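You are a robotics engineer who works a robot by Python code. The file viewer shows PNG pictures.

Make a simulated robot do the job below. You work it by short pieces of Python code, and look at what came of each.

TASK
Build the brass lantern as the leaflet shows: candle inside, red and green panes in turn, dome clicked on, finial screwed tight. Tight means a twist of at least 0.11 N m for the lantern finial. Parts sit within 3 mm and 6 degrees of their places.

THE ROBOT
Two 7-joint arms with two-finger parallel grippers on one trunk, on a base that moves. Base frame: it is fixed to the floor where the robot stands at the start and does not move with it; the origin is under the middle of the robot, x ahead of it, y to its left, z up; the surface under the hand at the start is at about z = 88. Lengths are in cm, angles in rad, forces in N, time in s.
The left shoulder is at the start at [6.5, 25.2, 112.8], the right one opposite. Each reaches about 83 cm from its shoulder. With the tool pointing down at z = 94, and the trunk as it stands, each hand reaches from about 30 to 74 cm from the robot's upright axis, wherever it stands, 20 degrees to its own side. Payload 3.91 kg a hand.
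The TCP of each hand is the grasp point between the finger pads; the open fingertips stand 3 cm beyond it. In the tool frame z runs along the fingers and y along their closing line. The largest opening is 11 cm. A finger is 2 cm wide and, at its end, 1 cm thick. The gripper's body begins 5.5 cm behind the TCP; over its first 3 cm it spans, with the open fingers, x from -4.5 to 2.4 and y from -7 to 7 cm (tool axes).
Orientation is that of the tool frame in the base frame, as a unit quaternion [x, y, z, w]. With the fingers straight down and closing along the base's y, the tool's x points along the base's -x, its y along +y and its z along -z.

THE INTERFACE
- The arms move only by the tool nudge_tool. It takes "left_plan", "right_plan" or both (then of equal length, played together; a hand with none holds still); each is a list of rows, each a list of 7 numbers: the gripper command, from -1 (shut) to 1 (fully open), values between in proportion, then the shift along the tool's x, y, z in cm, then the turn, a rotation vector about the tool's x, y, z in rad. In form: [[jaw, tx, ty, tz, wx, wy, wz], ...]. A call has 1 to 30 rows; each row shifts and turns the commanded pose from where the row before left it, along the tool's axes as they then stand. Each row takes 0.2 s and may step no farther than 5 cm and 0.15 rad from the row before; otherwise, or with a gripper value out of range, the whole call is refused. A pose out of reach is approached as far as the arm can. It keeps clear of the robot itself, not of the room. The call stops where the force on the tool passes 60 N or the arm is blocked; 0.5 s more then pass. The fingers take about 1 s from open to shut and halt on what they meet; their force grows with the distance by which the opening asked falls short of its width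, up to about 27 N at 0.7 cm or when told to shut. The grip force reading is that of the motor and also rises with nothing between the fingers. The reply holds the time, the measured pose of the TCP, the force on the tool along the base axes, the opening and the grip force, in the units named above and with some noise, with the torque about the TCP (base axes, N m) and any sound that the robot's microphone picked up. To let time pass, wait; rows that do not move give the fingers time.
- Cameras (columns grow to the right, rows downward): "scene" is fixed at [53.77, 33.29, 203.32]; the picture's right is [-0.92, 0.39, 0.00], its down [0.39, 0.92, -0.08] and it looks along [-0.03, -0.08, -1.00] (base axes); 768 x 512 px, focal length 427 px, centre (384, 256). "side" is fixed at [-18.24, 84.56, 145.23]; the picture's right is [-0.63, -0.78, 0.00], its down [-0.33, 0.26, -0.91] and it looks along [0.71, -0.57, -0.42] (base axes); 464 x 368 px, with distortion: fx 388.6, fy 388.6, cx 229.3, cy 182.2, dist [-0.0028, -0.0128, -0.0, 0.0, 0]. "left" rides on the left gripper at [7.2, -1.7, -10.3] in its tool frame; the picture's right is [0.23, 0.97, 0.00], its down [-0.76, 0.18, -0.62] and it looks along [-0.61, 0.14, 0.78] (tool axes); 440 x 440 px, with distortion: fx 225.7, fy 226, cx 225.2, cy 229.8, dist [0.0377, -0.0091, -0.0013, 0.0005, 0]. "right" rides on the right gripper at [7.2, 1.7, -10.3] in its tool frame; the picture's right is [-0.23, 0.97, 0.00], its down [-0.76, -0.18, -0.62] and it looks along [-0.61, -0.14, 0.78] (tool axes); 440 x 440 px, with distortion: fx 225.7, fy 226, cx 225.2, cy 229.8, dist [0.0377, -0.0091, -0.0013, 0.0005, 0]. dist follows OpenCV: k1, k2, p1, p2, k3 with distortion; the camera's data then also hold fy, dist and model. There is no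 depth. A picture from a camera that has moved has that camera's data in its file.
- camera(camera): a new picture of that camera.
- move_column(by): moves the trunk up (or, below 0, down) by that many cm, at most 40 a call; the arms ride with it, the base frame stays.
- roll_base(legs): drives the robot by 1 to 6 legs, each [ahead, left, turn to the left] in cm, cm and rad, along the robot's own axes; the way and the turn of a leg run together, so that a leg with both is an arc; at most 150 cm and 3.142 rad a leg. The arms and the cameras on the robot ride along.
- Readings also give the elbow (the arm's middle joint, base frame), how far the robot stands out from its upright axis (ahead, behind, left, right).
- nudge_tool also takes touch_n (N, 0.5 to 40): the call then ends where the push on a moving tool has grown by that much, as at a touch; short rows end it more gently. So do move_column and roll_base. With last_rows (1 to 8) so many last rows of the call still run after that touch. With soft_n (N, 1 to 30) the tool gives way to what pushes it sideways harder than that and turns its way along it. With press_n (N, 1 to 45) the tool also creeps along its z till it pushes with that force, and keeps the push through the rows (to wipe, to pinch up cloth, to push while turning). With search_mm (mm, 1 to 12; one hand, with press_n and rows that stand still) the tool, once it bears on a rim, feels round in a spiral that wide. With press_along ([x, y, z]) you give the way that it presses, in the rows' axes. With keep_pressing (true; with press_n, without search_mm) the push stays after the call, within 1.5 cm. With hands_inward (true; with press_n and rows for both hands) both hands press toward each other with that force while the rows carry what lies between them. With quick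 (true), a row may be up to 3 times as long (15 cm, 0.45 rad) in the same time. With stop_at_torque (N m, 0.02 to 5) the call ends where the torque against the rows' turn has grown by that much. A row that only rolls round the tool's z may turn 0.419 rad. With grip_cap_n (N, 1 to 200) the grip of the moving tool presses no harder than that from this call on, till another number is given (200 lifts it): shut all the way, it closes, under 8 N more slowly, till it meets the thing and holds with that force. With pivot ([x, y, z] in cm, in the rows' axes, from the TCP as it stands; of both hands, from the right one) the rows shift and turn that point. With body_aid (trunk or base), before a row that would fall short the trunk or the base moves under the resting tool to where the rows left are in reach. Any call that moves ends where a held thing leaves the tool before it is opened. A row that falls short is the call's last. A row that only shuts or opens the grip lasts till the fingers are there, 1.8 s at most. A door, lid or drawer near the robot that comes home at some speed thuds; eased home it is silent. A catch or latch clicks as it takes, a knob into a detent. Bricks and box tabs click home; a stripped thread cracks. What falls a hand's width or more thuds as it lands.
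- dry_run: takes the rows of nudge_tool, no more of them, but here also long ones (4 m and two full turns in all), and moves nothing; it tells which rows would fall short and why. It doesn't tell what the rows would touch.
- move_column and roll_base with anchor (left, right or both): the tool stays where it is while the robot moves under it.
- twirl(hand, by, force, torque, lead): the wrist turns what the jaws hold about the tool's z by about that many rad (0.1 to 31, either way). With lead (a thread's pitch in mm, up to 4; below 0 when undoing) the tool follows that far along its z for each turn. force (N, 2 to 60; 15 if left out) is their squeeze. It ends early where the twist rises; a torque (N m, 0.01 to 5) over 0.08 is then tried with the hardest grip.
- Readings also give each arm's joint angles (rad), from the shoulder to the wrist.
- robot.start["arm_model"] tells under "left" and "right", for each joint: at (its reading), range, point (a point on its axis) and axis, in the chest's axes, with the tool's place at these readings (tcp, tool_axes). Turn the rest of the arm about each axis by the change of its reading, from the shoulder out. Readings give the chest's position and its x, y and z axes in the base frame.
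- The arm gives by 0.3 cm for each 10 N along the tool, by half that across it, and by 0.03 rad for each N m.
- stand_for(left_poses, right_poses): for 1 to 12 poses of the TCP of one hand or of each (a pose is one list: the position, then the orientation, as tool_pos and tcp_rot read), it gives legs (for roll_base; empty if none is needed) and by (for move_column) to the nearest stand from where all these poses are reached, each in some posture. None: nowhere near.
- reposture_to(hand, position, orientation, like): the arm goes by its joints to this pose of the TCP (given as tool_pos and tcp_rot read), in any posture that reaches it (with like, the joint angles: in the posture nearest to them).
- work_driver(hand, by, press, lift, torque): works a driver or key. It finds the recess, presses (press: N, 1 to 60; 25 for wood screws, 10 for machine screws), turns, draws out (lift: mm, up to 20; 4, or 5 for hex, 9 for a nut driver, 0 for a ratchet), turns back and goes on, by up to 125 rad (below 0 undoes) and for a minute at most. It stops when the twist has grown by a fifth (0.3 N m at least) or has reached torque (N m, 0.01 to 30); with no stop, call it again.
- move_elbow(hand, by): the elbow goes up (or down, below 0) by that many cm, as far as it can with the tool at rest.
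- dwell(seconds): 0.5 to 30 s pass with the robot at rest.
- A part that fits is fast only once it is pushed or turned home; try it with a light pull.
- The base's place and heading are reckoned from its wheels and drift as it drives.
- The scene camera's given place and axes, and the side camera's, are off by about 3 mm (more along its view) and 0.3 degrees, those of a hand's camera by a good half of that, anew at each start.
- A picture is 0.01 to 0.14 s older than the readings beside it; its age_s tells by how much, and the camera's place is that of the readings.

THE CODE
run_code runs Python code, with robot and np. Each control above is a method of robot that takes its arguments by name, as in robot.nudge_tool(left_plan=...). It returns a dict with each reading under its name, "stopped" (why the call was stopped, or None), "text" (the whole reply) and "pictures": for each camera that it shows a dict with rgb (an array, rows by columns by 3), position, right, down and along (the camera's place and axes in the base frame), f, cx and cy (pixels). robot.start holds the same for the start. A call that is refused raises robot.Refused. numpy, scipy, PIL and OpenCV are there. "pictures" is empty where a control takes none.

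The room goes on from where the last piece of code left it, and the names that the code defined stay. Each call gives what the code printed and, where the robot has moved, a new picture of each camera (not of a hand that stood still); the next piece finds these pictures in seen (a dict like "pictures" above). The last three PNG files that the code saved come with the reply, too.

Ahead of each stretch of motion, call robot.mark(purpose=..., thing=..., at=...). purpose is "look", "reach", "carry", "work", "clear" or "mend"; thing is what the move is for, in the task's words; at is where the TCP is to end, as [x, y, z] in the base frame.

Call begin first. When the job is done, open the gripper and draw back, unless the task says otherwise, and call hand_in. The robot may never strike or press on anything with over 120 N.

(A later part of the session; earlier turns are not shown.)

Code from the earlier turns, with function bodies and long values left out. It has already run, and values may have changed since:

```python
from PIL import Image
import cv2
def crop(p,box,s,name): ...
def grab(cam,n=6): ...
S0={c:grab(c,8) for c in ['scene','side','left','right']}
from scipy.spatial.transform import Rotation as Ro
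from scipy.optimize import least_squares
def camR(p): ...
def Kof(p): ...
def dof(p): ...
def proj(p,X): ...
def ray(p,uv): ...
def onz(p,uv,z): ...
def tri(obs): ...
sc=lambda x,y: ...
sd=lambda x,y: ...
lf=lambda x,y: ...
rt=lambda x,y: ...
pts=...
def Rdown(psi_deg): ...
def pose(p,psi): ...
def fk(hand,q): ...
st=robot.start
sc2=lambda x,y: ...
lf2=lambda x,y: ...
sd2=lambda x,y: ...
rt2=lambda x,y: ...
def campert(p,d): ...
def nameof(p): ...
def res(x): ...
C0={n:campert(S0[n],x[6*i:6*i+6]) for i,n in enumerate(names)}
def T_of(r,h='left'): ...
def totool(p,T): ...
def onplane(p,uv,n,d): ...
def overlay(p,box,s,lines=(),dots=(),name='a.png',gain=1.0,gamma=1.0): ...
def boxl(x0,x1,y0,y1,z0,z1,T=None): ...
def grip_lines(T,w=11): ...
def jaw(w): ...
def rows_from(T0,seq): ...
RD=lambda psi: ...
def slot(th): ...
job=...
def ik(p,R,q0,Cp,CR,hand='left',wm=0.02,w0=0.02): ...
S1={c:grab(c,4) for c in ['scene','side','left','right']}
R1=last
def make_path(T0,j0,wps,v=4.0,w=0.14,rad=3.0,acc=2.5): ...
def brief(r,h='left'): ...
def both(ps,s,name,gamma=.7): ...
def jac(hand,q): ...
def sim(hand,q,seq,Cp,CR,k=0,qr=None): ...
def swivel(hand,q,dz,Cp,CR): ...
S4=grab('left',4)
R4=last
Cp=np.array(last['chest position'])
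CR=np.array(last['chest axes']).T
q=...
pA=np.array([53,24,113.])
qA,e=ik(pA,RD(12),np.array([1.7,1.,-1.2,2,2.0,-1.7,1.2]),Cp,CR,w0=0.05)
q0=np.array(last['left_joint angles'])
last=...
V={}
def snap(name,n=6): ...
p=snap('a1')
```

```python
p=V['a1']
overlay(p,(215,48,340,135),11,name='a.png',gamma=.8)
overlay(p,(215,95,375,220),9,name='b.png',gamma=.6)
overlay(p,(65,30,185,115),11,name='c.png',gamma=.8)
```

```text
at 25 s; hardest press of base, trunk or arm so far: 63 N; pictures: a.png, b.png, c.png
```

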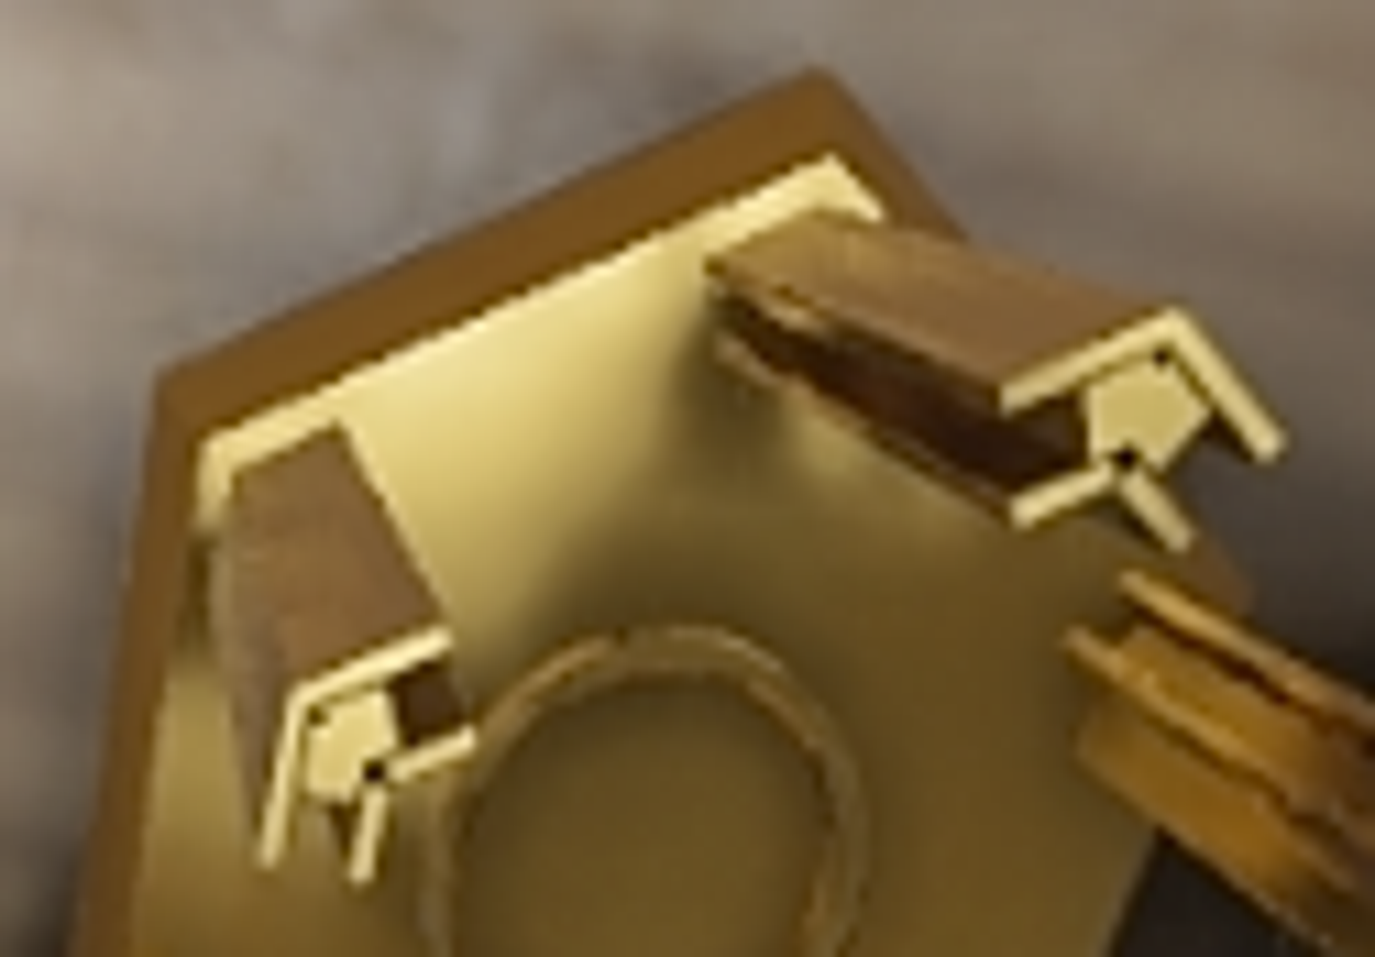

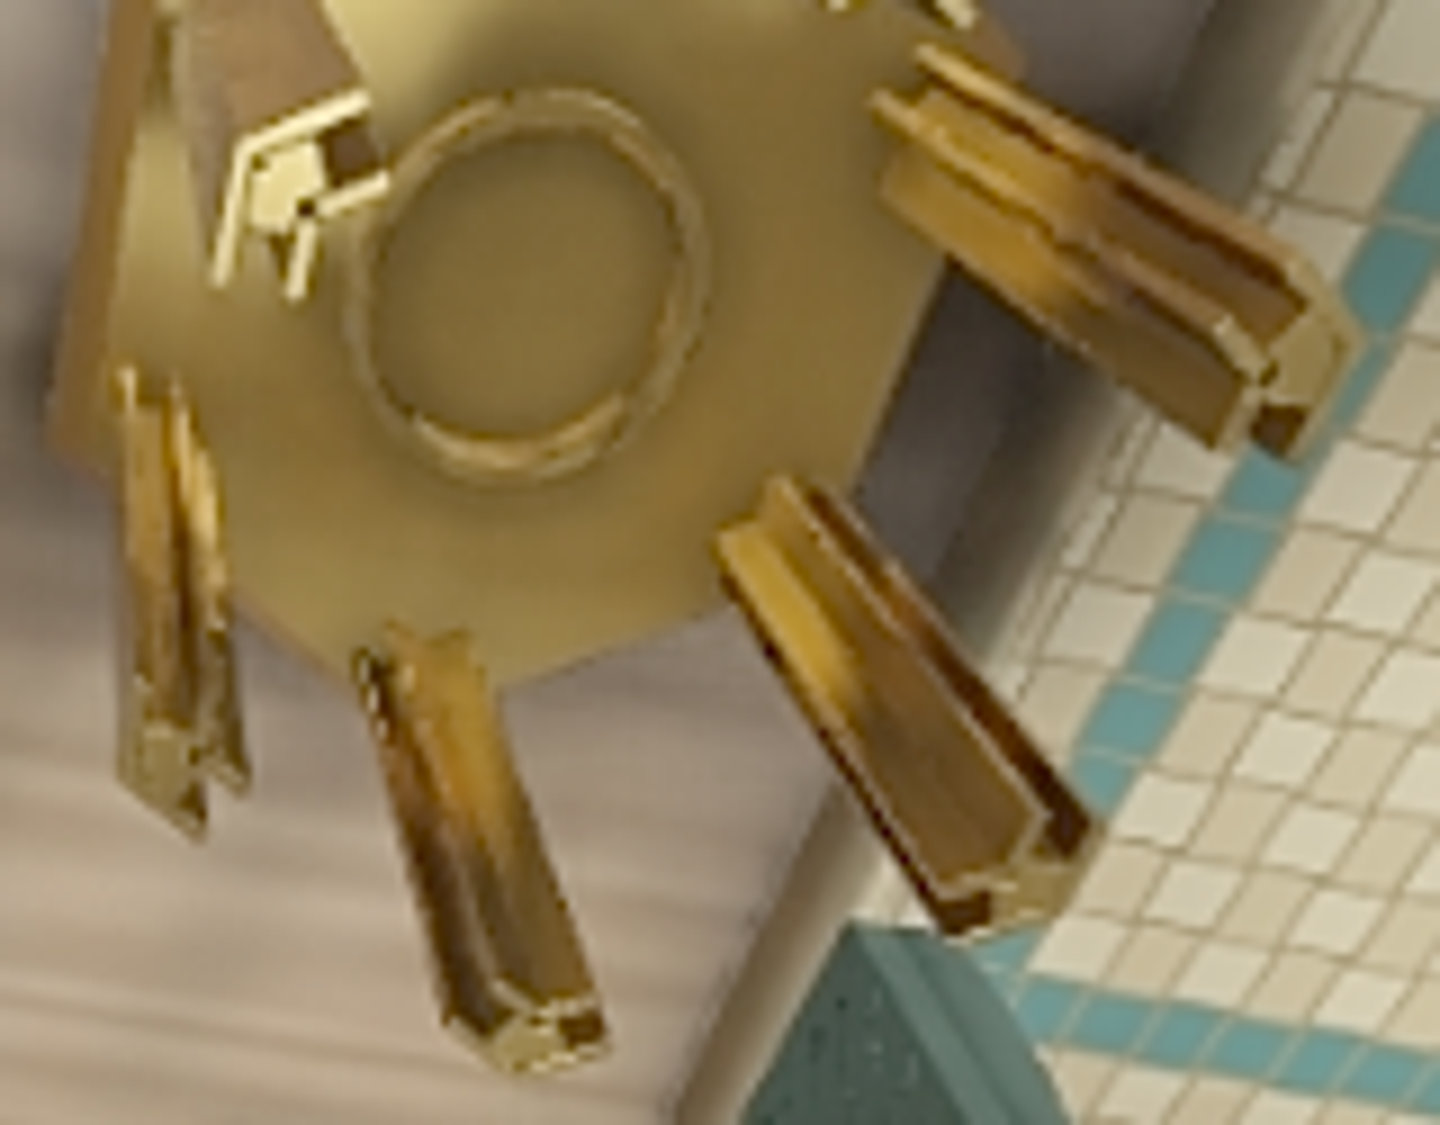

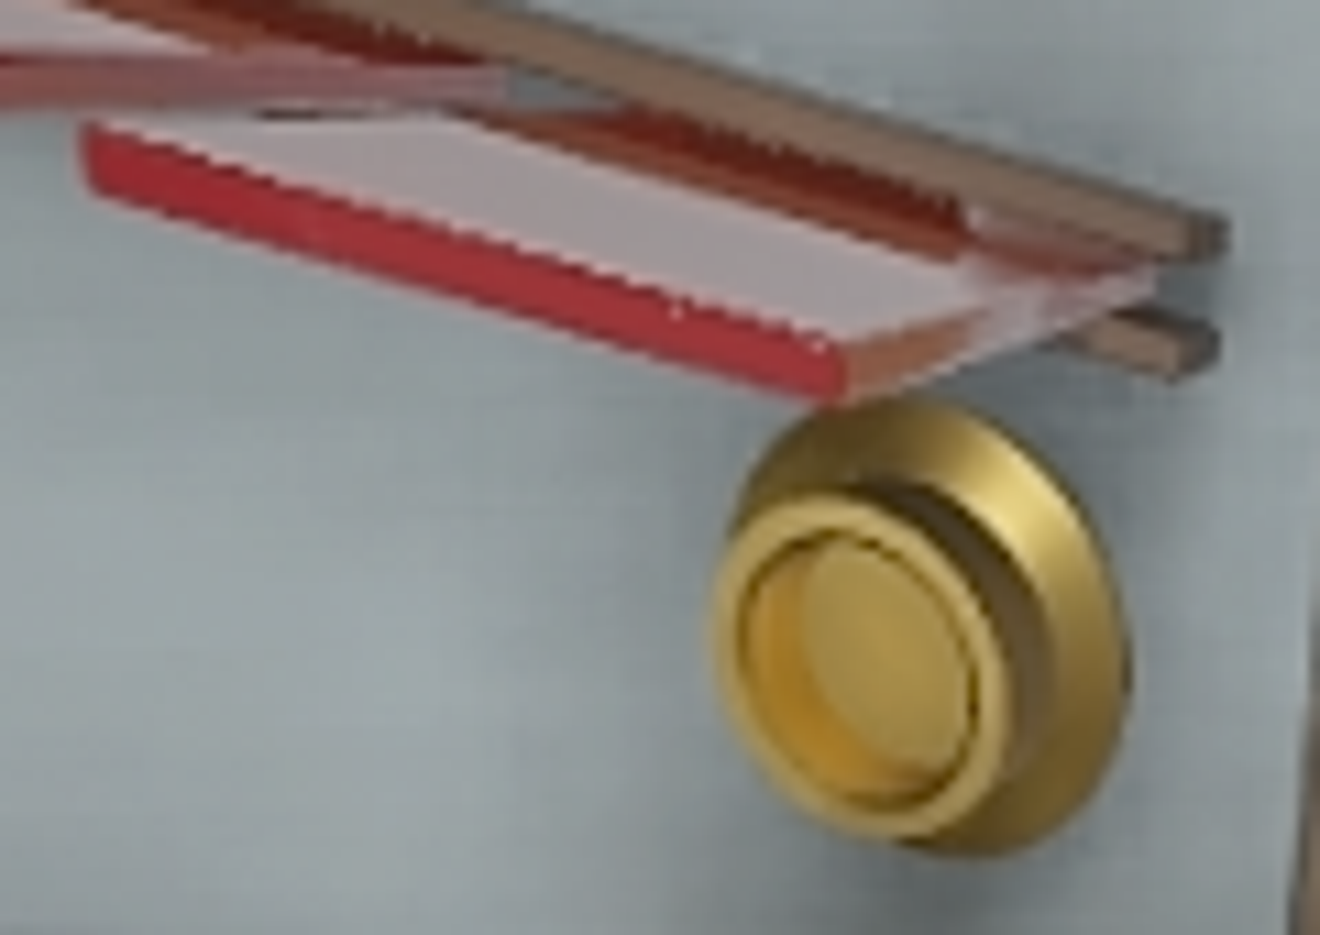

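```python
ca=lambda x,y:np.array([215+x/11,48+y/11]); cb=lambda x,y:np.array([215+x/9,95+y/9]); cc=lambda x,y:np.array([65+x/11,30+y/11])
print('cup top',onz(p,cc(862,665),92.0), tri([(p,cc(862,665)),(S4,np.array([1066/3,482/3]))]))
print('A1 top L',tri([(p,cc(843,375)),(S4,np.array([1086/3,449/3]))]), onz(p,cc(843,375),100.8), onz(p,cc(86,158),100.8))
print('matFL',tri([(p,np.array([522/3,608/3])),(C0['scene'],pts['matFL'][0][1])]))
for nm,uv in [('p3 corner',ca(1176,305)),('p3 outer tip out',ca(997,386)),('p3 outer tip in',ca(1003,415)),('p3 inner tip out',ca(1010,505)),('p3 inner tip in',ca(1014,530)),('p3 web',ca(1086,420)),('p4 corner',ca(290,690)),('p4 outer tip out',ca(450,622)),('p4 outer tip in',ca(454,650)),('p4 inner tip out',ca(473,727)),('p4 inner tip in',ca(477,750)),('p4 web',ca(393,715))]:
    print(nm,onz(p,uv,101.75))
```

```text
cup top [53.887 13.893 92.   ] (array([53.242, 14.496, 94.668]), array([-0.003,  0.072, -0.001, -0.144]))
A1 top L (array([ 50.014,  15.425, 101.001]), array([-0.13 ,  0.242,  0.197, -0.501])) [ 50.028  15.381 100.8  ] [ 51.109  10.465 100.8  ]
matFL (array([69.281, 21.708, 88.744]), array([ 0.024,  0.002, -0.022, -0.03 ]))
p3 corner [ 44.619  28.504 101.75 ]
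p3 outer tip out [ 45.525  27.657 101.75 ]
p3 outer tip in [ 45.648  27.807 101.75 ]
p3 inner tip out [ 46.073  28.207 101.75 ]
p3 inner tip in [ 46.188  28.335 101.75 ]
p3 web [ 45.423  28.372 101.75 ]
p4 corner [ 49.382  23.935 101.75 ]
p4 outer tip out [ 48.461  24.826 101.75 ]
p4 outer tip in [ 48.611  24.949 101.75 ]
p4 inner tip out [ 49.005  25.351 101.75 ]
p4 inner tip in [ 49.131  25.462 101.75 ]
p4 web [ 49.195  24.743 101.75 ]
at 25 s; hardest press of base, trunk or arm so far: 63 N; pictures: none, as the robot has not moved
```

```python
JW=1.0
CMD=T_of(last)
def go(wps,v=4.0,w=0.14,rad=3.0,acc=2.5,frm=None,extra=0,check=True,**kw):
    """move the left hand through waypoints from the last commanded pose"""
    global last,JW,CMD
    T0=CMD if frm is None else frm
    seq=make_path(T0,JW,wps,v=v,w=w,rad=rad,acc=acc); seq+= [seq[-1]]*extra
    rows=rows_from(T0,seq)
    if check:
        d=robot.dry_run(left_plan=rows)['text']
        if 'every row' not in d: print('NOT MOVED:',d); raise RuntimeError(d)
    last=robot.nudge_tool(left_plan=rows,**kw); JW=seq[-1][2]
    CMD=(seq[-1][0],seq[-1][1]) if not last['stopped'] and not any(k in kw for k in('press_n','soft_n')) else T_of(last)
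    print(len(rows),'rows; cmd',seq[-1][0],end=' '); brief(last); return last
CMD=(np.array([53,24,113.]),RD(12))
go([([53.9,13.9,107.5],RD(12.4),jaw(4.6))])
p=snap('a2'); overlay(p,(110,20,440,260),4,name='a.png',dots=[[53.9,13.9,92]])
```

```text
5 rows; cmd [ 53.9  13.9 107.5] t 26.0 pos [ 54.01  13.74 107.5 ] yaw,tilt [12.516 -0.012 -0.114] F [0.0, -0.5, -1.3] M [0.01, 0.06, 0.02] open 4.55 gf 0.1 stopped None
    left_joint angles: [1.943, 0.649, -1.613, 1.895, 1.67, -1.567, 1.463] | left joints allow a turn about the tool's z of: [4.363, -1.571] | hardest press of base, trunk or arm so far: 63 N | stops so far: 2
at 26 s; hardest press of base, trunk or arm so far: 63 N; pictures: scene, left, side, a.png
```

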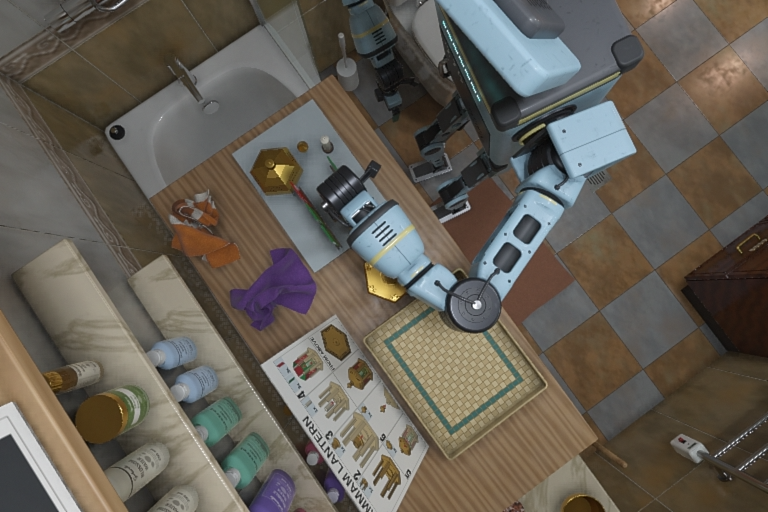

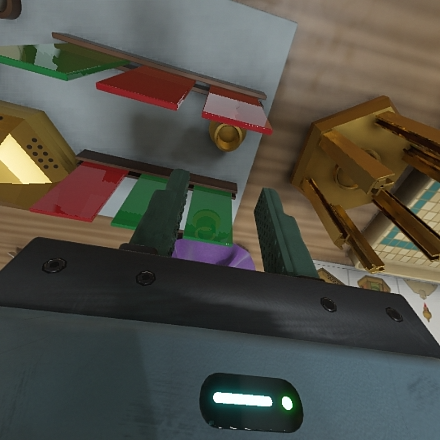

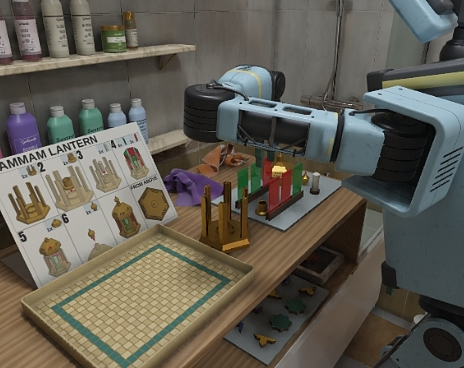

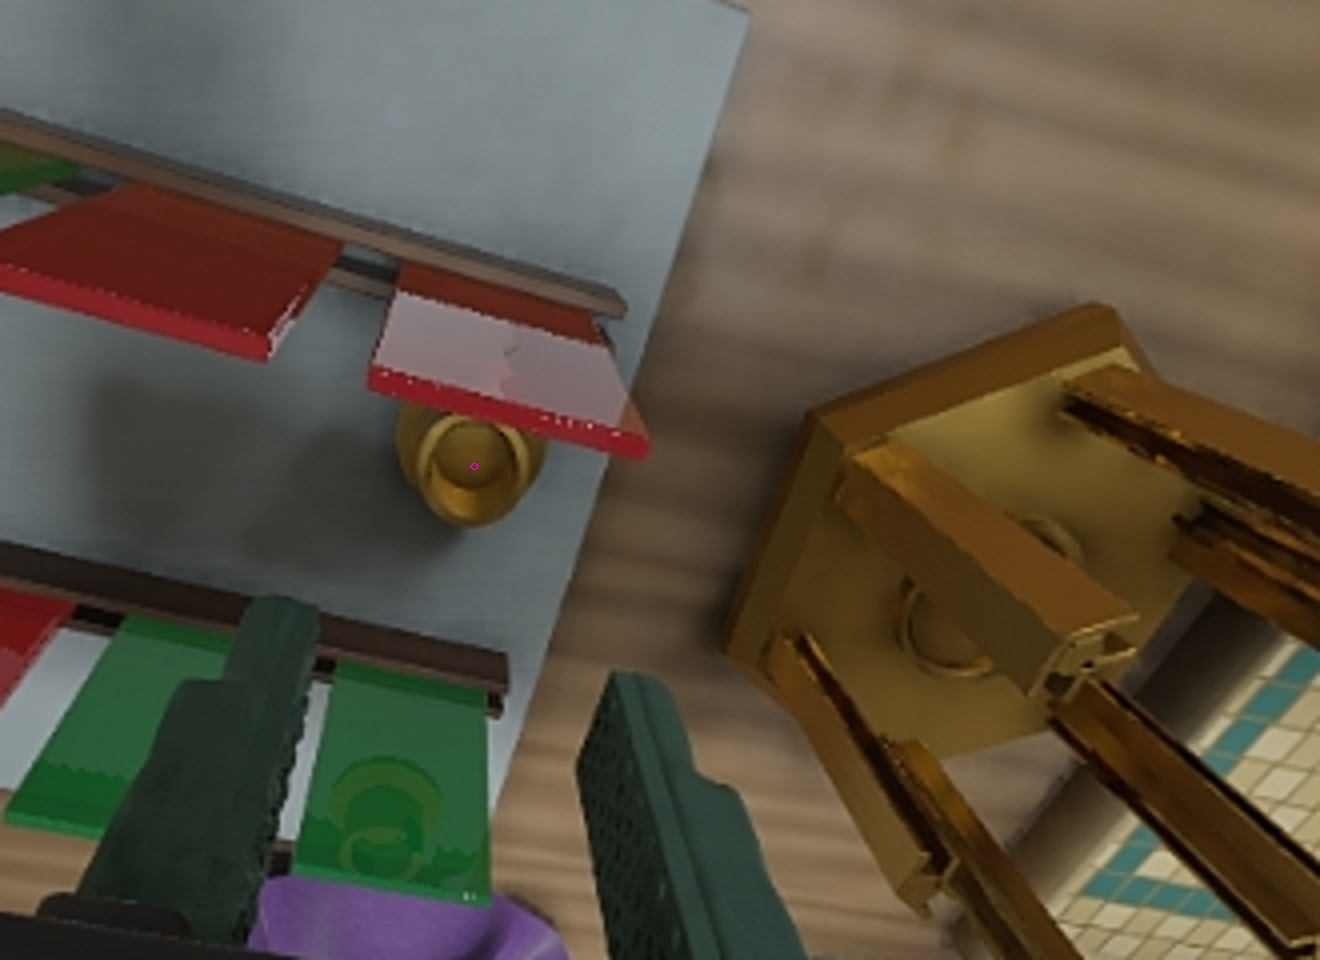

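```python
p=V['a2']
overlay(p,(285,88,405,215),10,name='a.png',gamma=.6)
overlay(p,(320,180,440,280),10,name='b.png',gamma=.6)
overlay(p,(195,80,280,160),14,name='c.png',gamma=.6)
```

```text
at 26 s; hardest press of base, trunk or arm so far: 63 N; pictures: a.png, b.png, c.png
```

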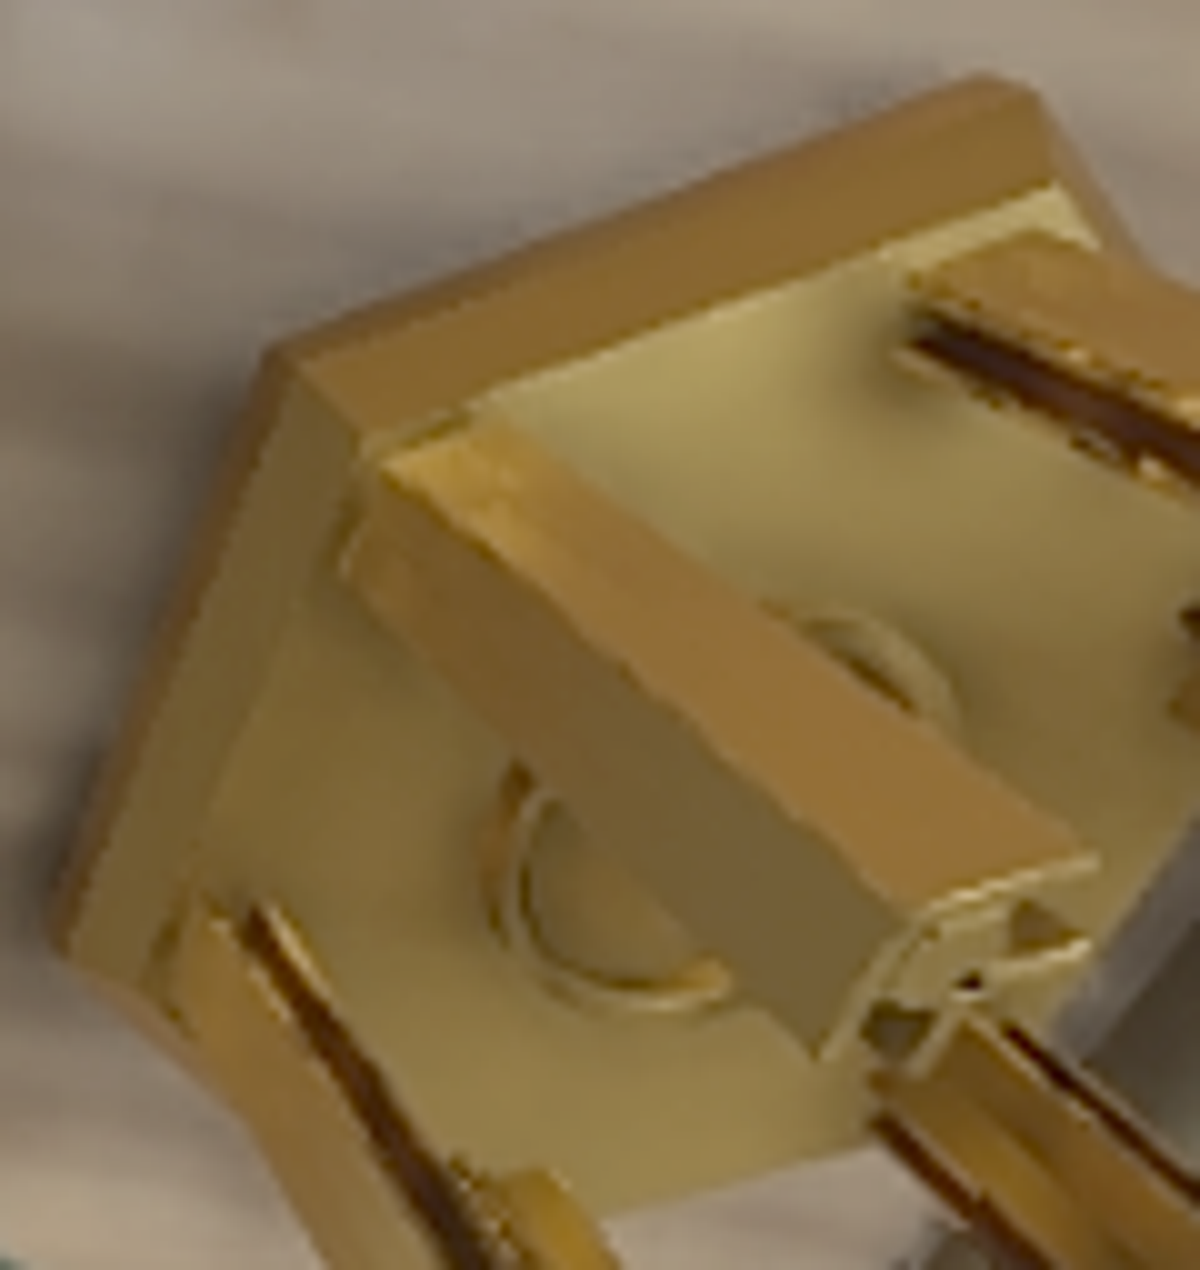

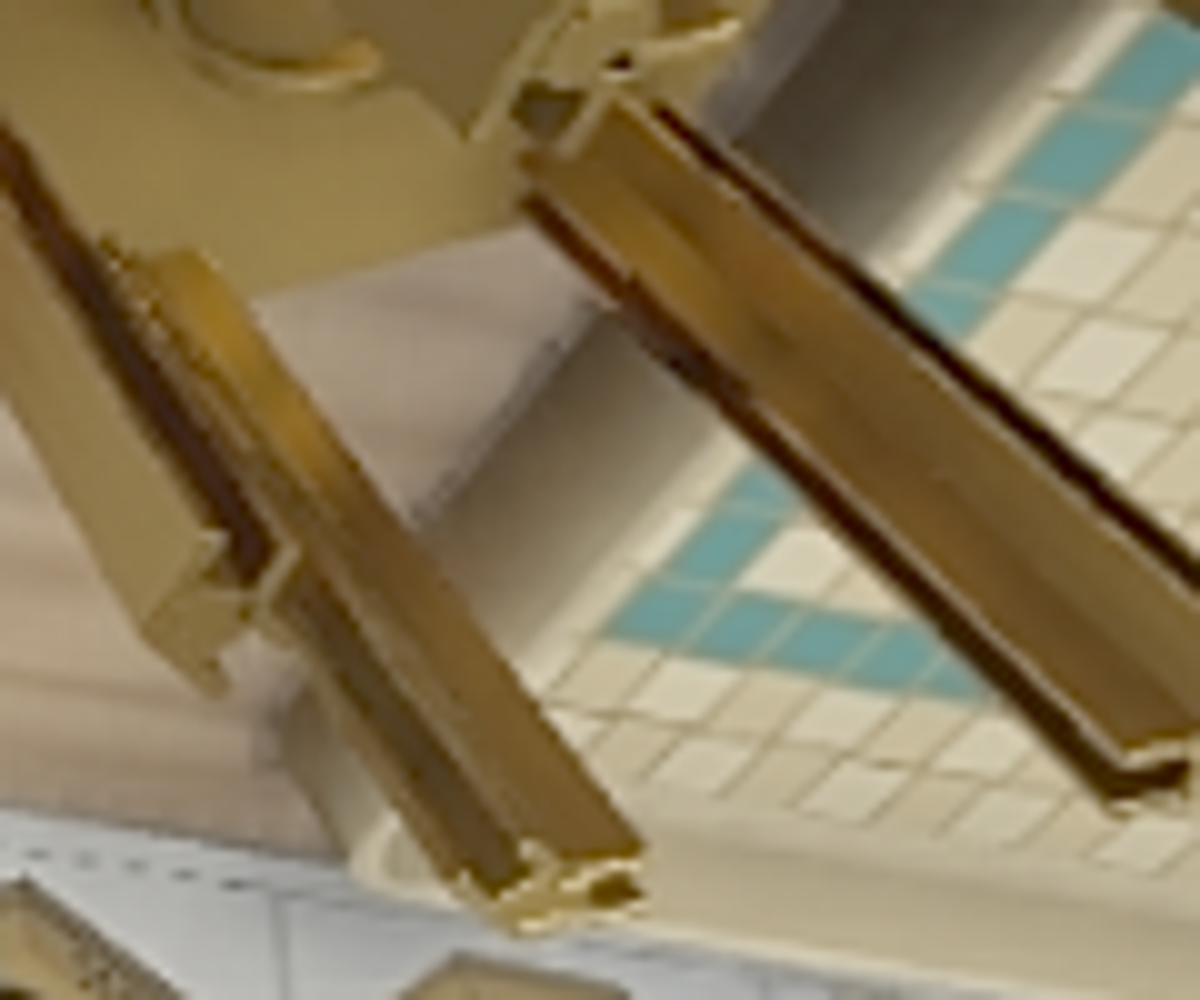

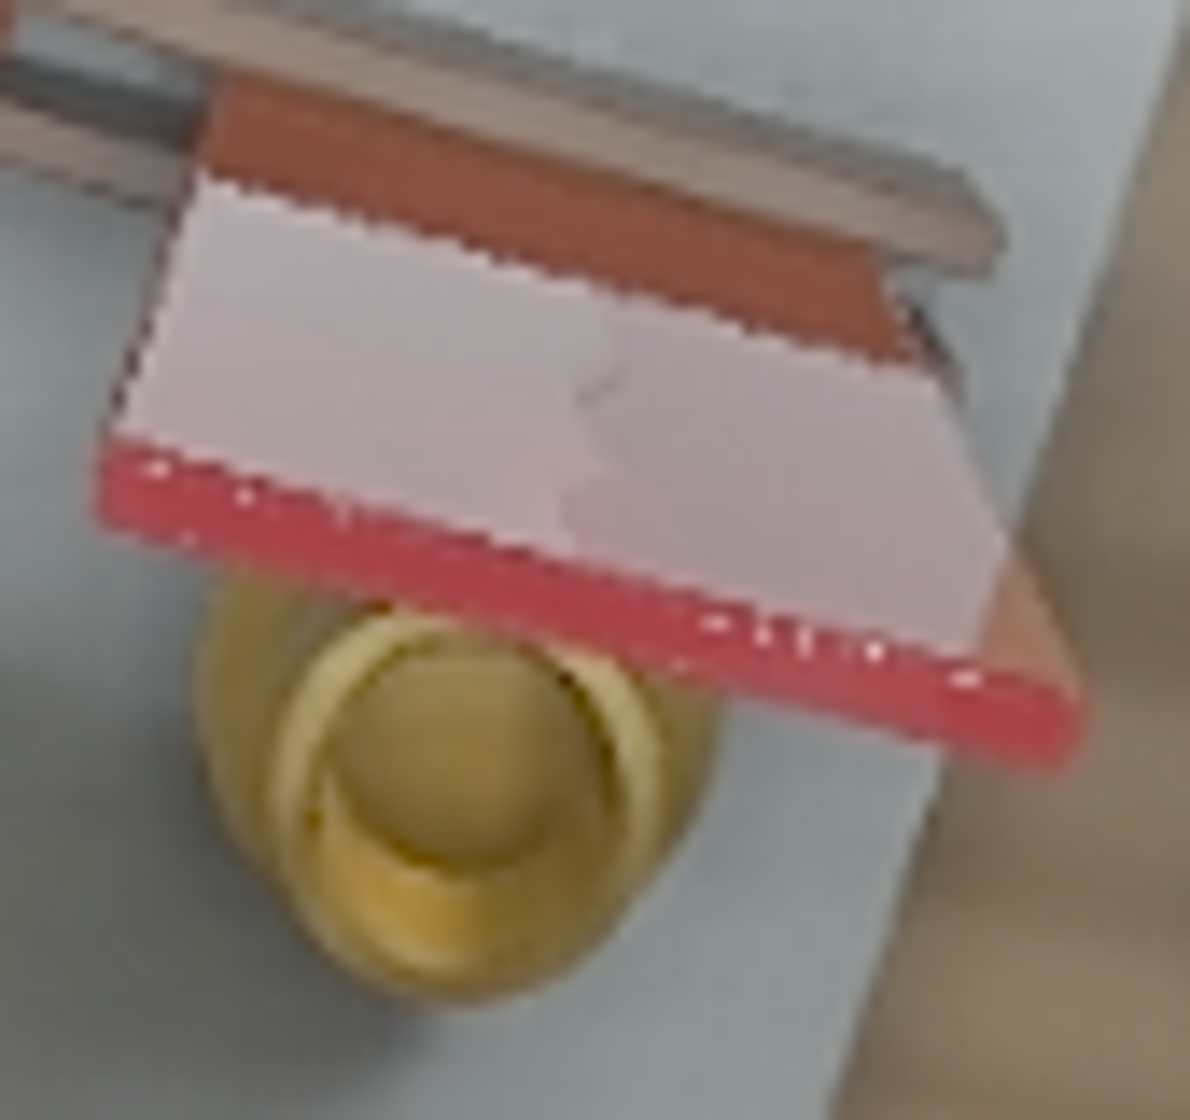

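```python
da=lambda x,y:np.array([285+x/10,88+y/10]); db=lambda x,y:np.array([320+x/10,180+y/10]); dc=lambda x,y:np.array([195+x/14,80+y/14])
F0=dict(cx=50.95,cy=30.3,a0=.277,zt=101.75,zf=90.6,zm=89.2,z0=88.3,ao2=5.72,ao1=5.52,ai2=4.94,ai1=4.76,g=2.05,wb=2.62,ab=6.0,am=6.65)
def fp(F,k,a,s,z):
    th=F['a0']+np.pi/3*k+np.pi/6; n=np.array([np.cos(th),np.sin(th)]); t=np.array([-n[1],n[0]])
    return np.r_[np.array([F['cx'],F['cy']])+a*n+s*t,z]
def fpt(F,d):
    if d[0]=='c': _,k,a,z=d; return fp(F,k,F[a],-F[a]/np.sqrt(3),F[z])
    _,k,a,sg,s,z=d
    aa=(F['ao1']+F['ai2'])/2 if a=='mid' else F[a]
    return fp(F,k,aa,sg*F[s],F[z])
l0=lambda x,y:np.array([160+x/10,118+y/10])
V['s0']=dict(S0['left']); V['s0']['T']=T_of(st); V['s4']=dict(S4); V['s4']['T']=T_of(R4)
FOBS=[('a1',('c',3,'ao2','zt'),ca(1176,305)),('a1',('f',3,'ao2',-1,'g','zt'),ca(997,386)),('a1',('f',3,'ao1',-1,'g','zt'),ca(1003,415)),('a1',('f',3,'ai2',-1,'g','zt'),ca(1010,505)),('a1',('f',3,'ai1',-1,'g','zt'),ca(1014,530)),('a1',('f',3,'mid',-1,'wb','zt'),ca(1086,420)),
('a1',('c',4,'ao2','zt'),ca(290,690)),('a1',('f',3,'ao2',1,'g','zt'),ca(450,622)),('a1',('f',3,'ao1',1,'g','zt'),ca(454,650)),('a1',('f',3,'ai2',1,'g','zt'),ca(473,727)),('a1',('f',3,'ai1',1,'g','zt'),ca(477,750)),('a1',('f',3,'mid',1,'wb','zt'),ca(393,715)),
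('a1',('f',2,'ao2',1,'g','zt'),ca(1288,443)),('a1',('f',2,'ao1',1,'g','zt'),ca(1270,464)),('a1',('f',2,'ai2',1,'g','zt'),ca(1197,535)),('a1',('f',4,'ao2',-1,'g','zt'),ca(256,866)),('a1',('f',4,'ai1',-1,'g','zt'),ca(370,886)),
('a1',('c',3,'ab','zf'),ca(831,153)),('a1',('c',4,'ab','zf'),ca(201,445)),('a1',('c',3,'ao2','zf'),ca(815,208)),('a1',('c',4,'ao2','zf'),ca(228,472)),('a1',('f',3,'ao2',1,'g','zf'),ca(343,420)),('a1',('f',3,'ao2',-1,'g','zf'),ca(700,260)),('a1',('c',3,'am','zm'),ca(822,65)),('a1',('c',4,'am','zm'),ca(162,375)),
('a1',('c',2,'ao2','zt'),cb(1364,340)),('a1',('f',1,'ao2',1,'g','zt'),cb(1298,468)),('a1',('f',5,'ao2',-1,'g','zt'),cb(197,843)),('a1',('c',5,'ao2','zt'),cb(118,782)),('a1',('c',0,'ao2','zt'),cb(522,1077)),('a1',('f',0,'ao2',-1,'g','zt'),cb(612,1052)),('a1',('f',0,'ao2',1,'g','zt'),cb(950,948)),
('a2',('c',4,'ao2','zt'),da(912,915)),('a2',('f',3,'ao2',1,'g','zt'),da(1100,850)),('a2',('f',3,'ai1',1,'g','zt'),da(1090,955)),('a2',('f',4,'ao2',-1,'g','zt'),da(818,1058)),('a2',('c',3,'ab','zf'),da(1057,182)),('a2',('c',4,'ab','zf'),da(360,440)),('a2',('c',3,'ao2','zf'),da(1030,228)),('a2',('c',4,'ao2','zf'),da(380,465)),('a2',('c',4,'am','zm'),da(300,368)),('a2',('c',4,'am','z0'),da(270,347)),('a2',('c',3,'am','z0'),da(982,70)),('a2',('c',3,'am','zm'),da(1035,92)),('a2',('c',5,'am','zm'),da(65,958)),('a2',('c',5,'am','z0'),da(48,930)),
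('a2',('c',5,'ao2','zt'),db(140,632)),('a2',('f',5,'ao2',-1,'g','zt'),db(218,702)),('a2',('c',0,'ao2','zt'),db(520,938)),('a2',('f',0,'ai1',-1,'g','zt'),db(645,850)),('a2',('f',0,'ao2',1,'g','zt'),db(1112,820)),
('s0',('c',3,'am','z0'),l0(485,68)),('s0',('c',3,'ab','zf'),l0(480,150)),('s0',('c',4,'ab','zf'),l0(175,372)),('s0',('c',2,'ab','zf'),l0(828,335)),('s0',('c',3,'ao2','zt'),l0(437,422)),('s0',('c',2,'ao2','zt'),l0(843,622)),('s0',('c',4,'ao2','zt'),l0(80,655)),('s0',('c',0,'ao2','zt'),l0(515,1157))]
ks=list(F0)
def resF(x):
    F=dict(zip(ks,x)); r=[]
    for n,d,uv in FOBS:
        X=fpt(F,d)+(np.r_[x[-2:],0] if n=='s0' else 0); r+=list(proj(V[n],X)[0]-uv)
    return np.r_[r,x[-2:]]
s=least_squares(resF,[F0[k] for k in ks]+[0,0],loss='soft_l1',f_scale=.4); F=dict(zip(ks,s.x)); print({k:round(v,3) for k,v in F.items()},s.x[-2:],np.degrees(F['a0']),np.sqrt(np.mean(s.fun**2)))
def frame_lines(F,full=True):
    L=[]
    for k in range(6):
        z=F['zt']; g,wb=F['g'],F['wb']; o=[fp(F,k,F['ao2'],-F['ao2']/3**.5,z)]
        prof=[('ao2',g),('ao1',g),('ao1',wb),('ai2',wb),('ai2',g),('ai1',g)]
        o+=[fp(F,k,F[a],-s,z) for a,s in prof]+[fp(F,k,F['ai1'],-F['ai1']/3**.5,z)]+[fp(F,k-1,F[a],s,z) for a,s in prof[::-1]]+[o[0]]
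        L.append(np.array(o))
    if full:
        for a,z in(('ab','zf'),('am','zm')): L.append((np.array([fpt(F,('c',k,a,z)) for k in range(7)]),(255,0,255)))
    return L
def circ(c,r,n=48):
    a=np.linspace(0,2*np.pi,n+1); return np.array(c)+np.c_[r*np.cos(a),r*np.sin(a),0*a]
# cup circles: (view, circle, px)
CO=[('a1',0,cc(*u)) for u in [(712,620),(830,492),(1010,710),(900,840),(745,745),(965,585),(750,525),(980,800)]]+[('a2',0,dc(*u)) for u in [(272,800),(663,790),(468,1003),(330,662),(620,672),(335,945),(600,945)]]
CO+=[('a1',1,cc(*u)) for u in [(1132,680),(1100,545),(1010,435),(925,400),(1100,795),(990,858),(775,445)]]+[('a2',1,dc(*u)) for u in [(194,690),(222,575),(225,805),(722,715),(690,835)]]
CO+=[('a1',2,cc(*u)) for u in [(803,620),(830,555),(825,710),(880,760),(930,765)]]+[('a2',2,dc(*u)) for u in [(460,873),(360,828),(560,835),(600,770),(325,755)]]
def fitcircles(CO,x0,nc,prior=None):
    def f(x):
        r=[np.linalg.norm(onz(V[n],uv,x[2+2*i])[:2]-x[:2])-x[3+2*i] for n,i,uv in CO]
        return np.r_[r,prior(x) if prior else []]
    s=least_squares(f,x0); return s.x,np.sqrt(np.mean(s.fun**2))
cup,e=fitcircles(CO,[53.9,13.9,92,1.4,89,2.1,90,1.1],3); print('cup',cup,e)
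print('A1',tri([(V['a1'],cc(843,375)),(V['a2'],dc(1078,735))]),tri([(V['a1'],cc(86,158)),(V['a2'],dc(95,478))]))
print('matNL',tri([(V['a2'],np.array([110+750/4,20+12/4])),(V['s0'],np.array([688/5,90+63/5])),(V['s4'],np.array([1222/3,309/3]))]))
cl=[circ([cup[0],cup[1],cup[2+2*i]],cup[3+2*i]) for i in range(3)]
overlay(V['a1'],(215,48,375,220),8,frame_lines(F),name='a.png',gamma=.7)
overlay(V['a1'],(115,55,185,115),12,cl,name='b.png',gamma=.7)
overlay(C0['side'],(192,175,282,258),12,cl+frame_lines(F),name='c.png',gamma=.7)
```

```text
{'cx': np.float64(51.004), 'cy': np.float64(30.358), 'a0': np.float64(0.278), 'zt': np.float64(101.751), 'zf': np.float64(90.135), 'zm': np.float64(88.942), 'z0': np.float64(87.899), 'ao2': np.float64(5.735), 'ao1': np.float64(5.577), 'ai2': np.float64(4.996), 'ai1': np.float64(4.815), 'g': np.float64(2.046), 'wb': np.float64(2.622), 'ab': np.float64(6.09), 'am': np.float64(6.68)} [ 0.089 -0.086] 15.946185452853776 0.3541752828694656
cup [53.996 13.906 91.991  1.529 88.976  2.261 90.229  1.121] 0.028954434480507076
A1 (array([ 50.07 ,  15.338, 100.646]), array([-0.104,  0.194,  0.091, -0.173])) (array([ 51.153,  10.387, 100.642]), array([-0.069,  0.125,  0.061, -0.11 ]))
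matNL (array([42.929, 15.782, 88.284]), array([-0.025,  0.278, -0.187, -0.051,  0.092, -0.489]))
at 26 s; hardest press of base, trunk or arm so far: 63 N; pictures: a.png, b.png, c.png
```

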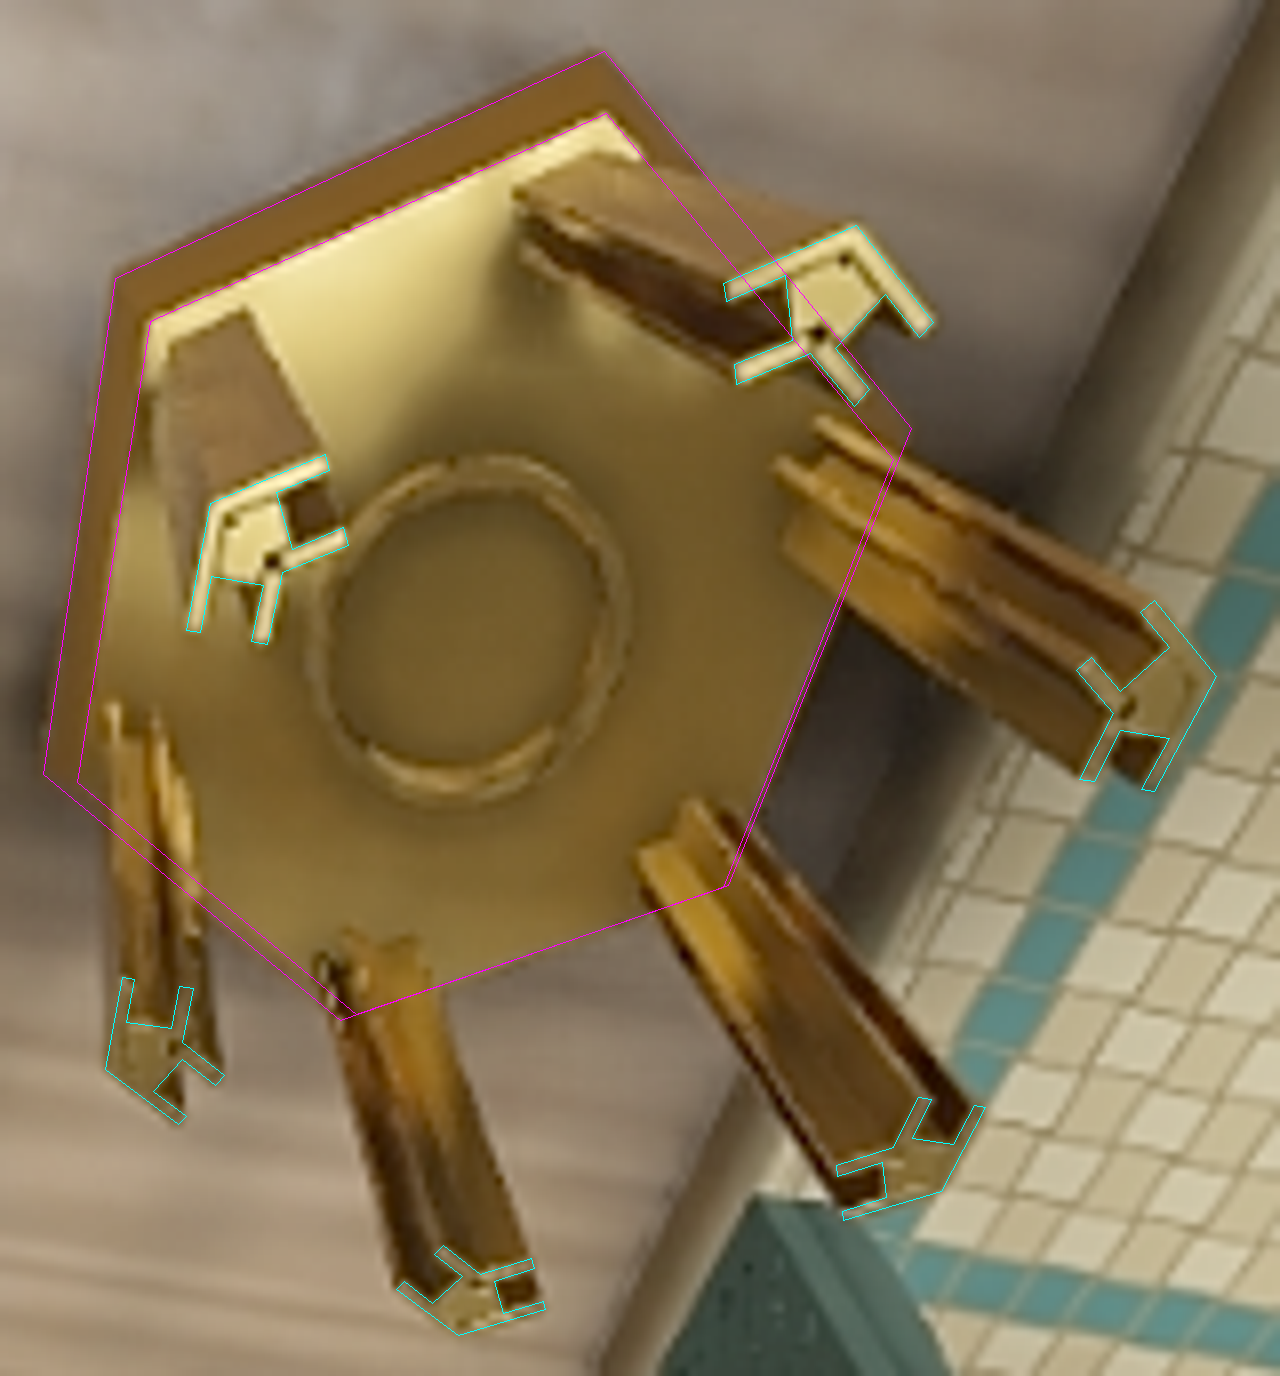

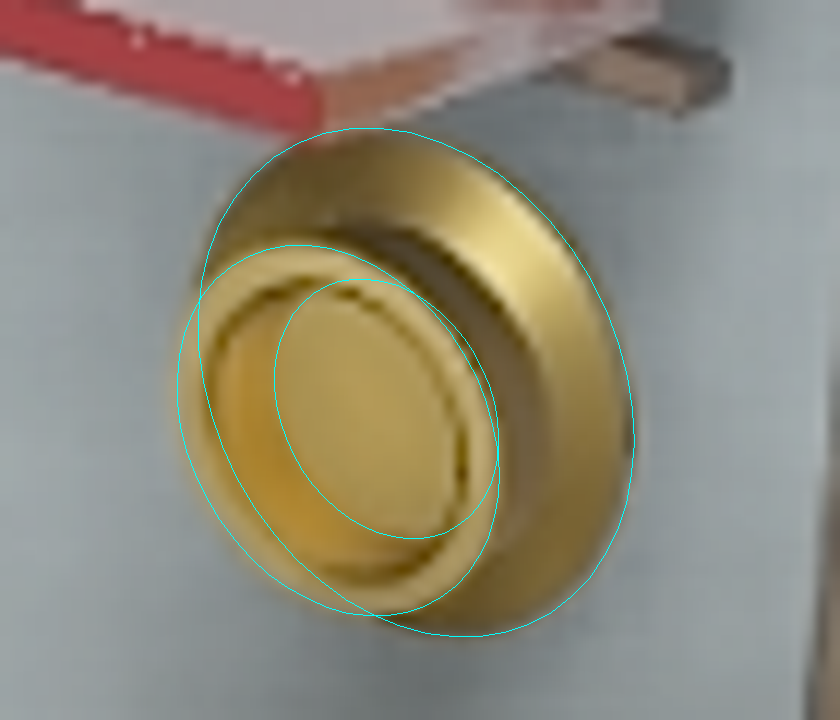

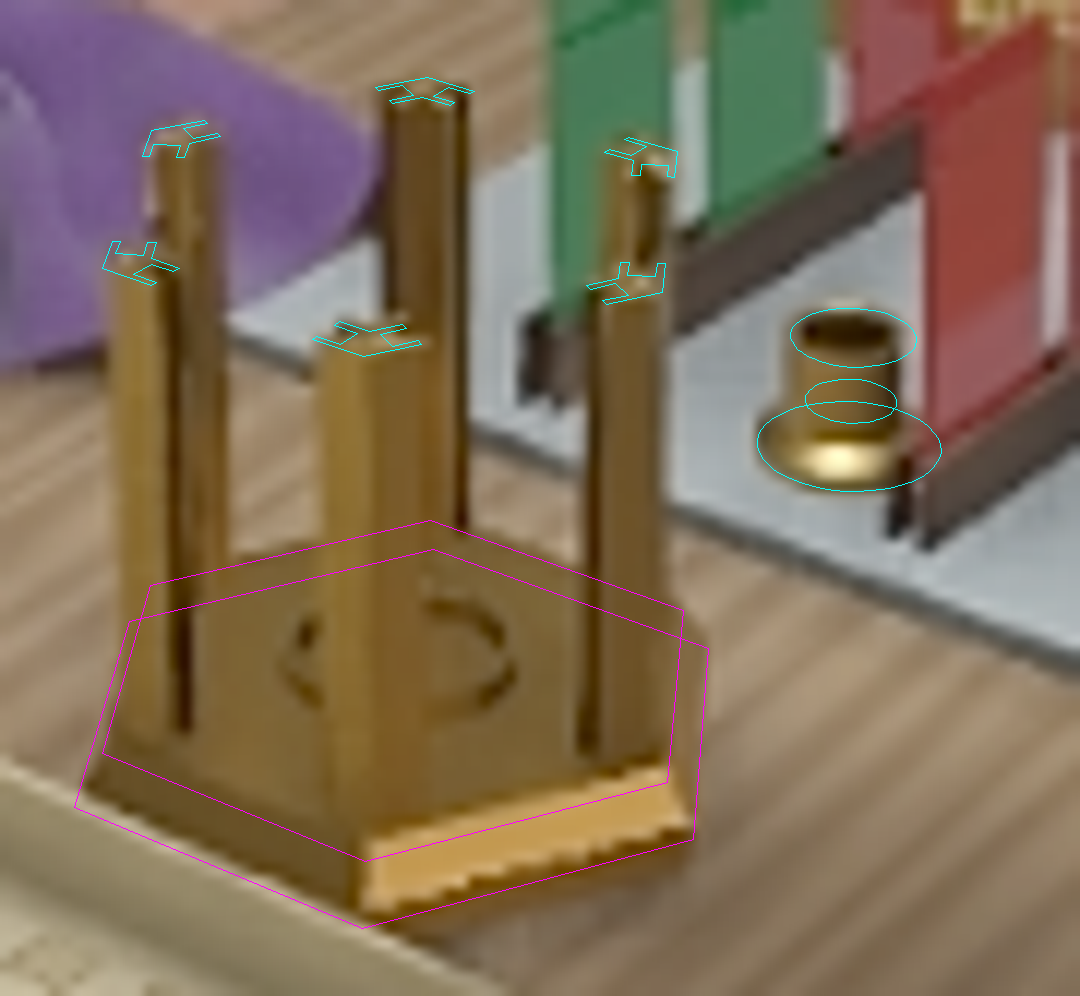

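```python
V['s1']=dict(S1['left']); V['s1']['T']=T_of(R1)
def handcorr(p,h,d=None):
    """h: hand-eye correction in camera axes (3 shift, 3 rot, f scale, pixel offset); d: per view world pert"""
    M=camR(p); q=dict(p); q['position']=p['position']+M.T@h[:3]; M2=Ro.from_rotvec(h[3:6]).as_matrix()@M
    q['right'],q['down'],q['along']=M2; q['f']=p['f']*(1+h[6]); q['fy']=p['fy']*(1+h[6]); q['cx']=p['cx']+h[7]; q['cy']=p['cy']+h[8]
    return q if d is None else campert(q,d)
Rt=[]
for n in V: 
    q=totool(V[n],V[n]['T']); Rt.append(np.r_[q['position'],camR(q).ravel()])
Rt=np.array(Rt); print(Rt.std(0)); m=Rt.mean(0); CT=dict(V['a1']); CT['position']=m[:3]; CT['right'],CT['down'],CT['along']=m[3:].reshape(3,3); CT['right'],CT['down'],CT['along']=camR(CT)
# side camera: vertical profile of cup and post
overlay(S0['side'],(210,195,240,258),20,name='a.png',gamma=.6)
q=dict(CT); q['rgb']=V['a1']['rgb']; I3=(np.zeros(3),np.eye(3))
im1=overlay(q,(100,145,150,205),12,grip_lines(I3,11.02)[:12],name=None,gamma=.6); im2=overlay(q,(285,185,335,245),12,grip_lines(I3,11.02)[:12],name=None,gamma=.6)
q['rgb']=V['a2']['rgb']
im3=overlay(q,(155,155,205,215),12,grip_lines(I3,4.55)[:12],name=None,gamma=.6); im4=overlay(q,(240,175,290,235),12,grip_lines(I3,4.55)[:12],name=None,gamma=.6)
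def tile(ims,nc,name):
    w=max(i.width for i in ims);h=max(i.height for i in ims); im=Image.new('RGB',(w*nc,h*((len(ims)+nc-1)//nc)))
    for k,i in enumerate(ims): im.paste(i,(w*(k%nc),h*(k//nc)))
    im.save(name)
tile([im1,im2,im3,im4],2,'b.png')
overlay(V['s1'],(120,105,250,210),10,name='c.png',gamma=.7)
p=grab('left',1); print(p['position'],V['a2']['position'],p['along'],V['a2']['along'],np.abs(p['f32']-V['a2']['f32']).mean(),cv2.phaseCorrelate(p['f32'][:160].mean(2),V['a2']['f32'][:160].mean(2)))
```

```text
[0.042 0.121 0.087 0.001 0.    0.002 0.001 0.002 0.001 0.001 0.001 0.001]
[ 47.28  10.28 117.66] [ 47.28  10.28 117.66] [ 0.562  0.271 -0.782] [ 0.562  0.271 -0.782] 8.034084 ((0.00647984997553408, -0.00867132873766252), 0.9976402062839932)
at 26 s; hardest press of base, trunk or arm so far: 63 N; pictures: a.png, b.png, c.png
```

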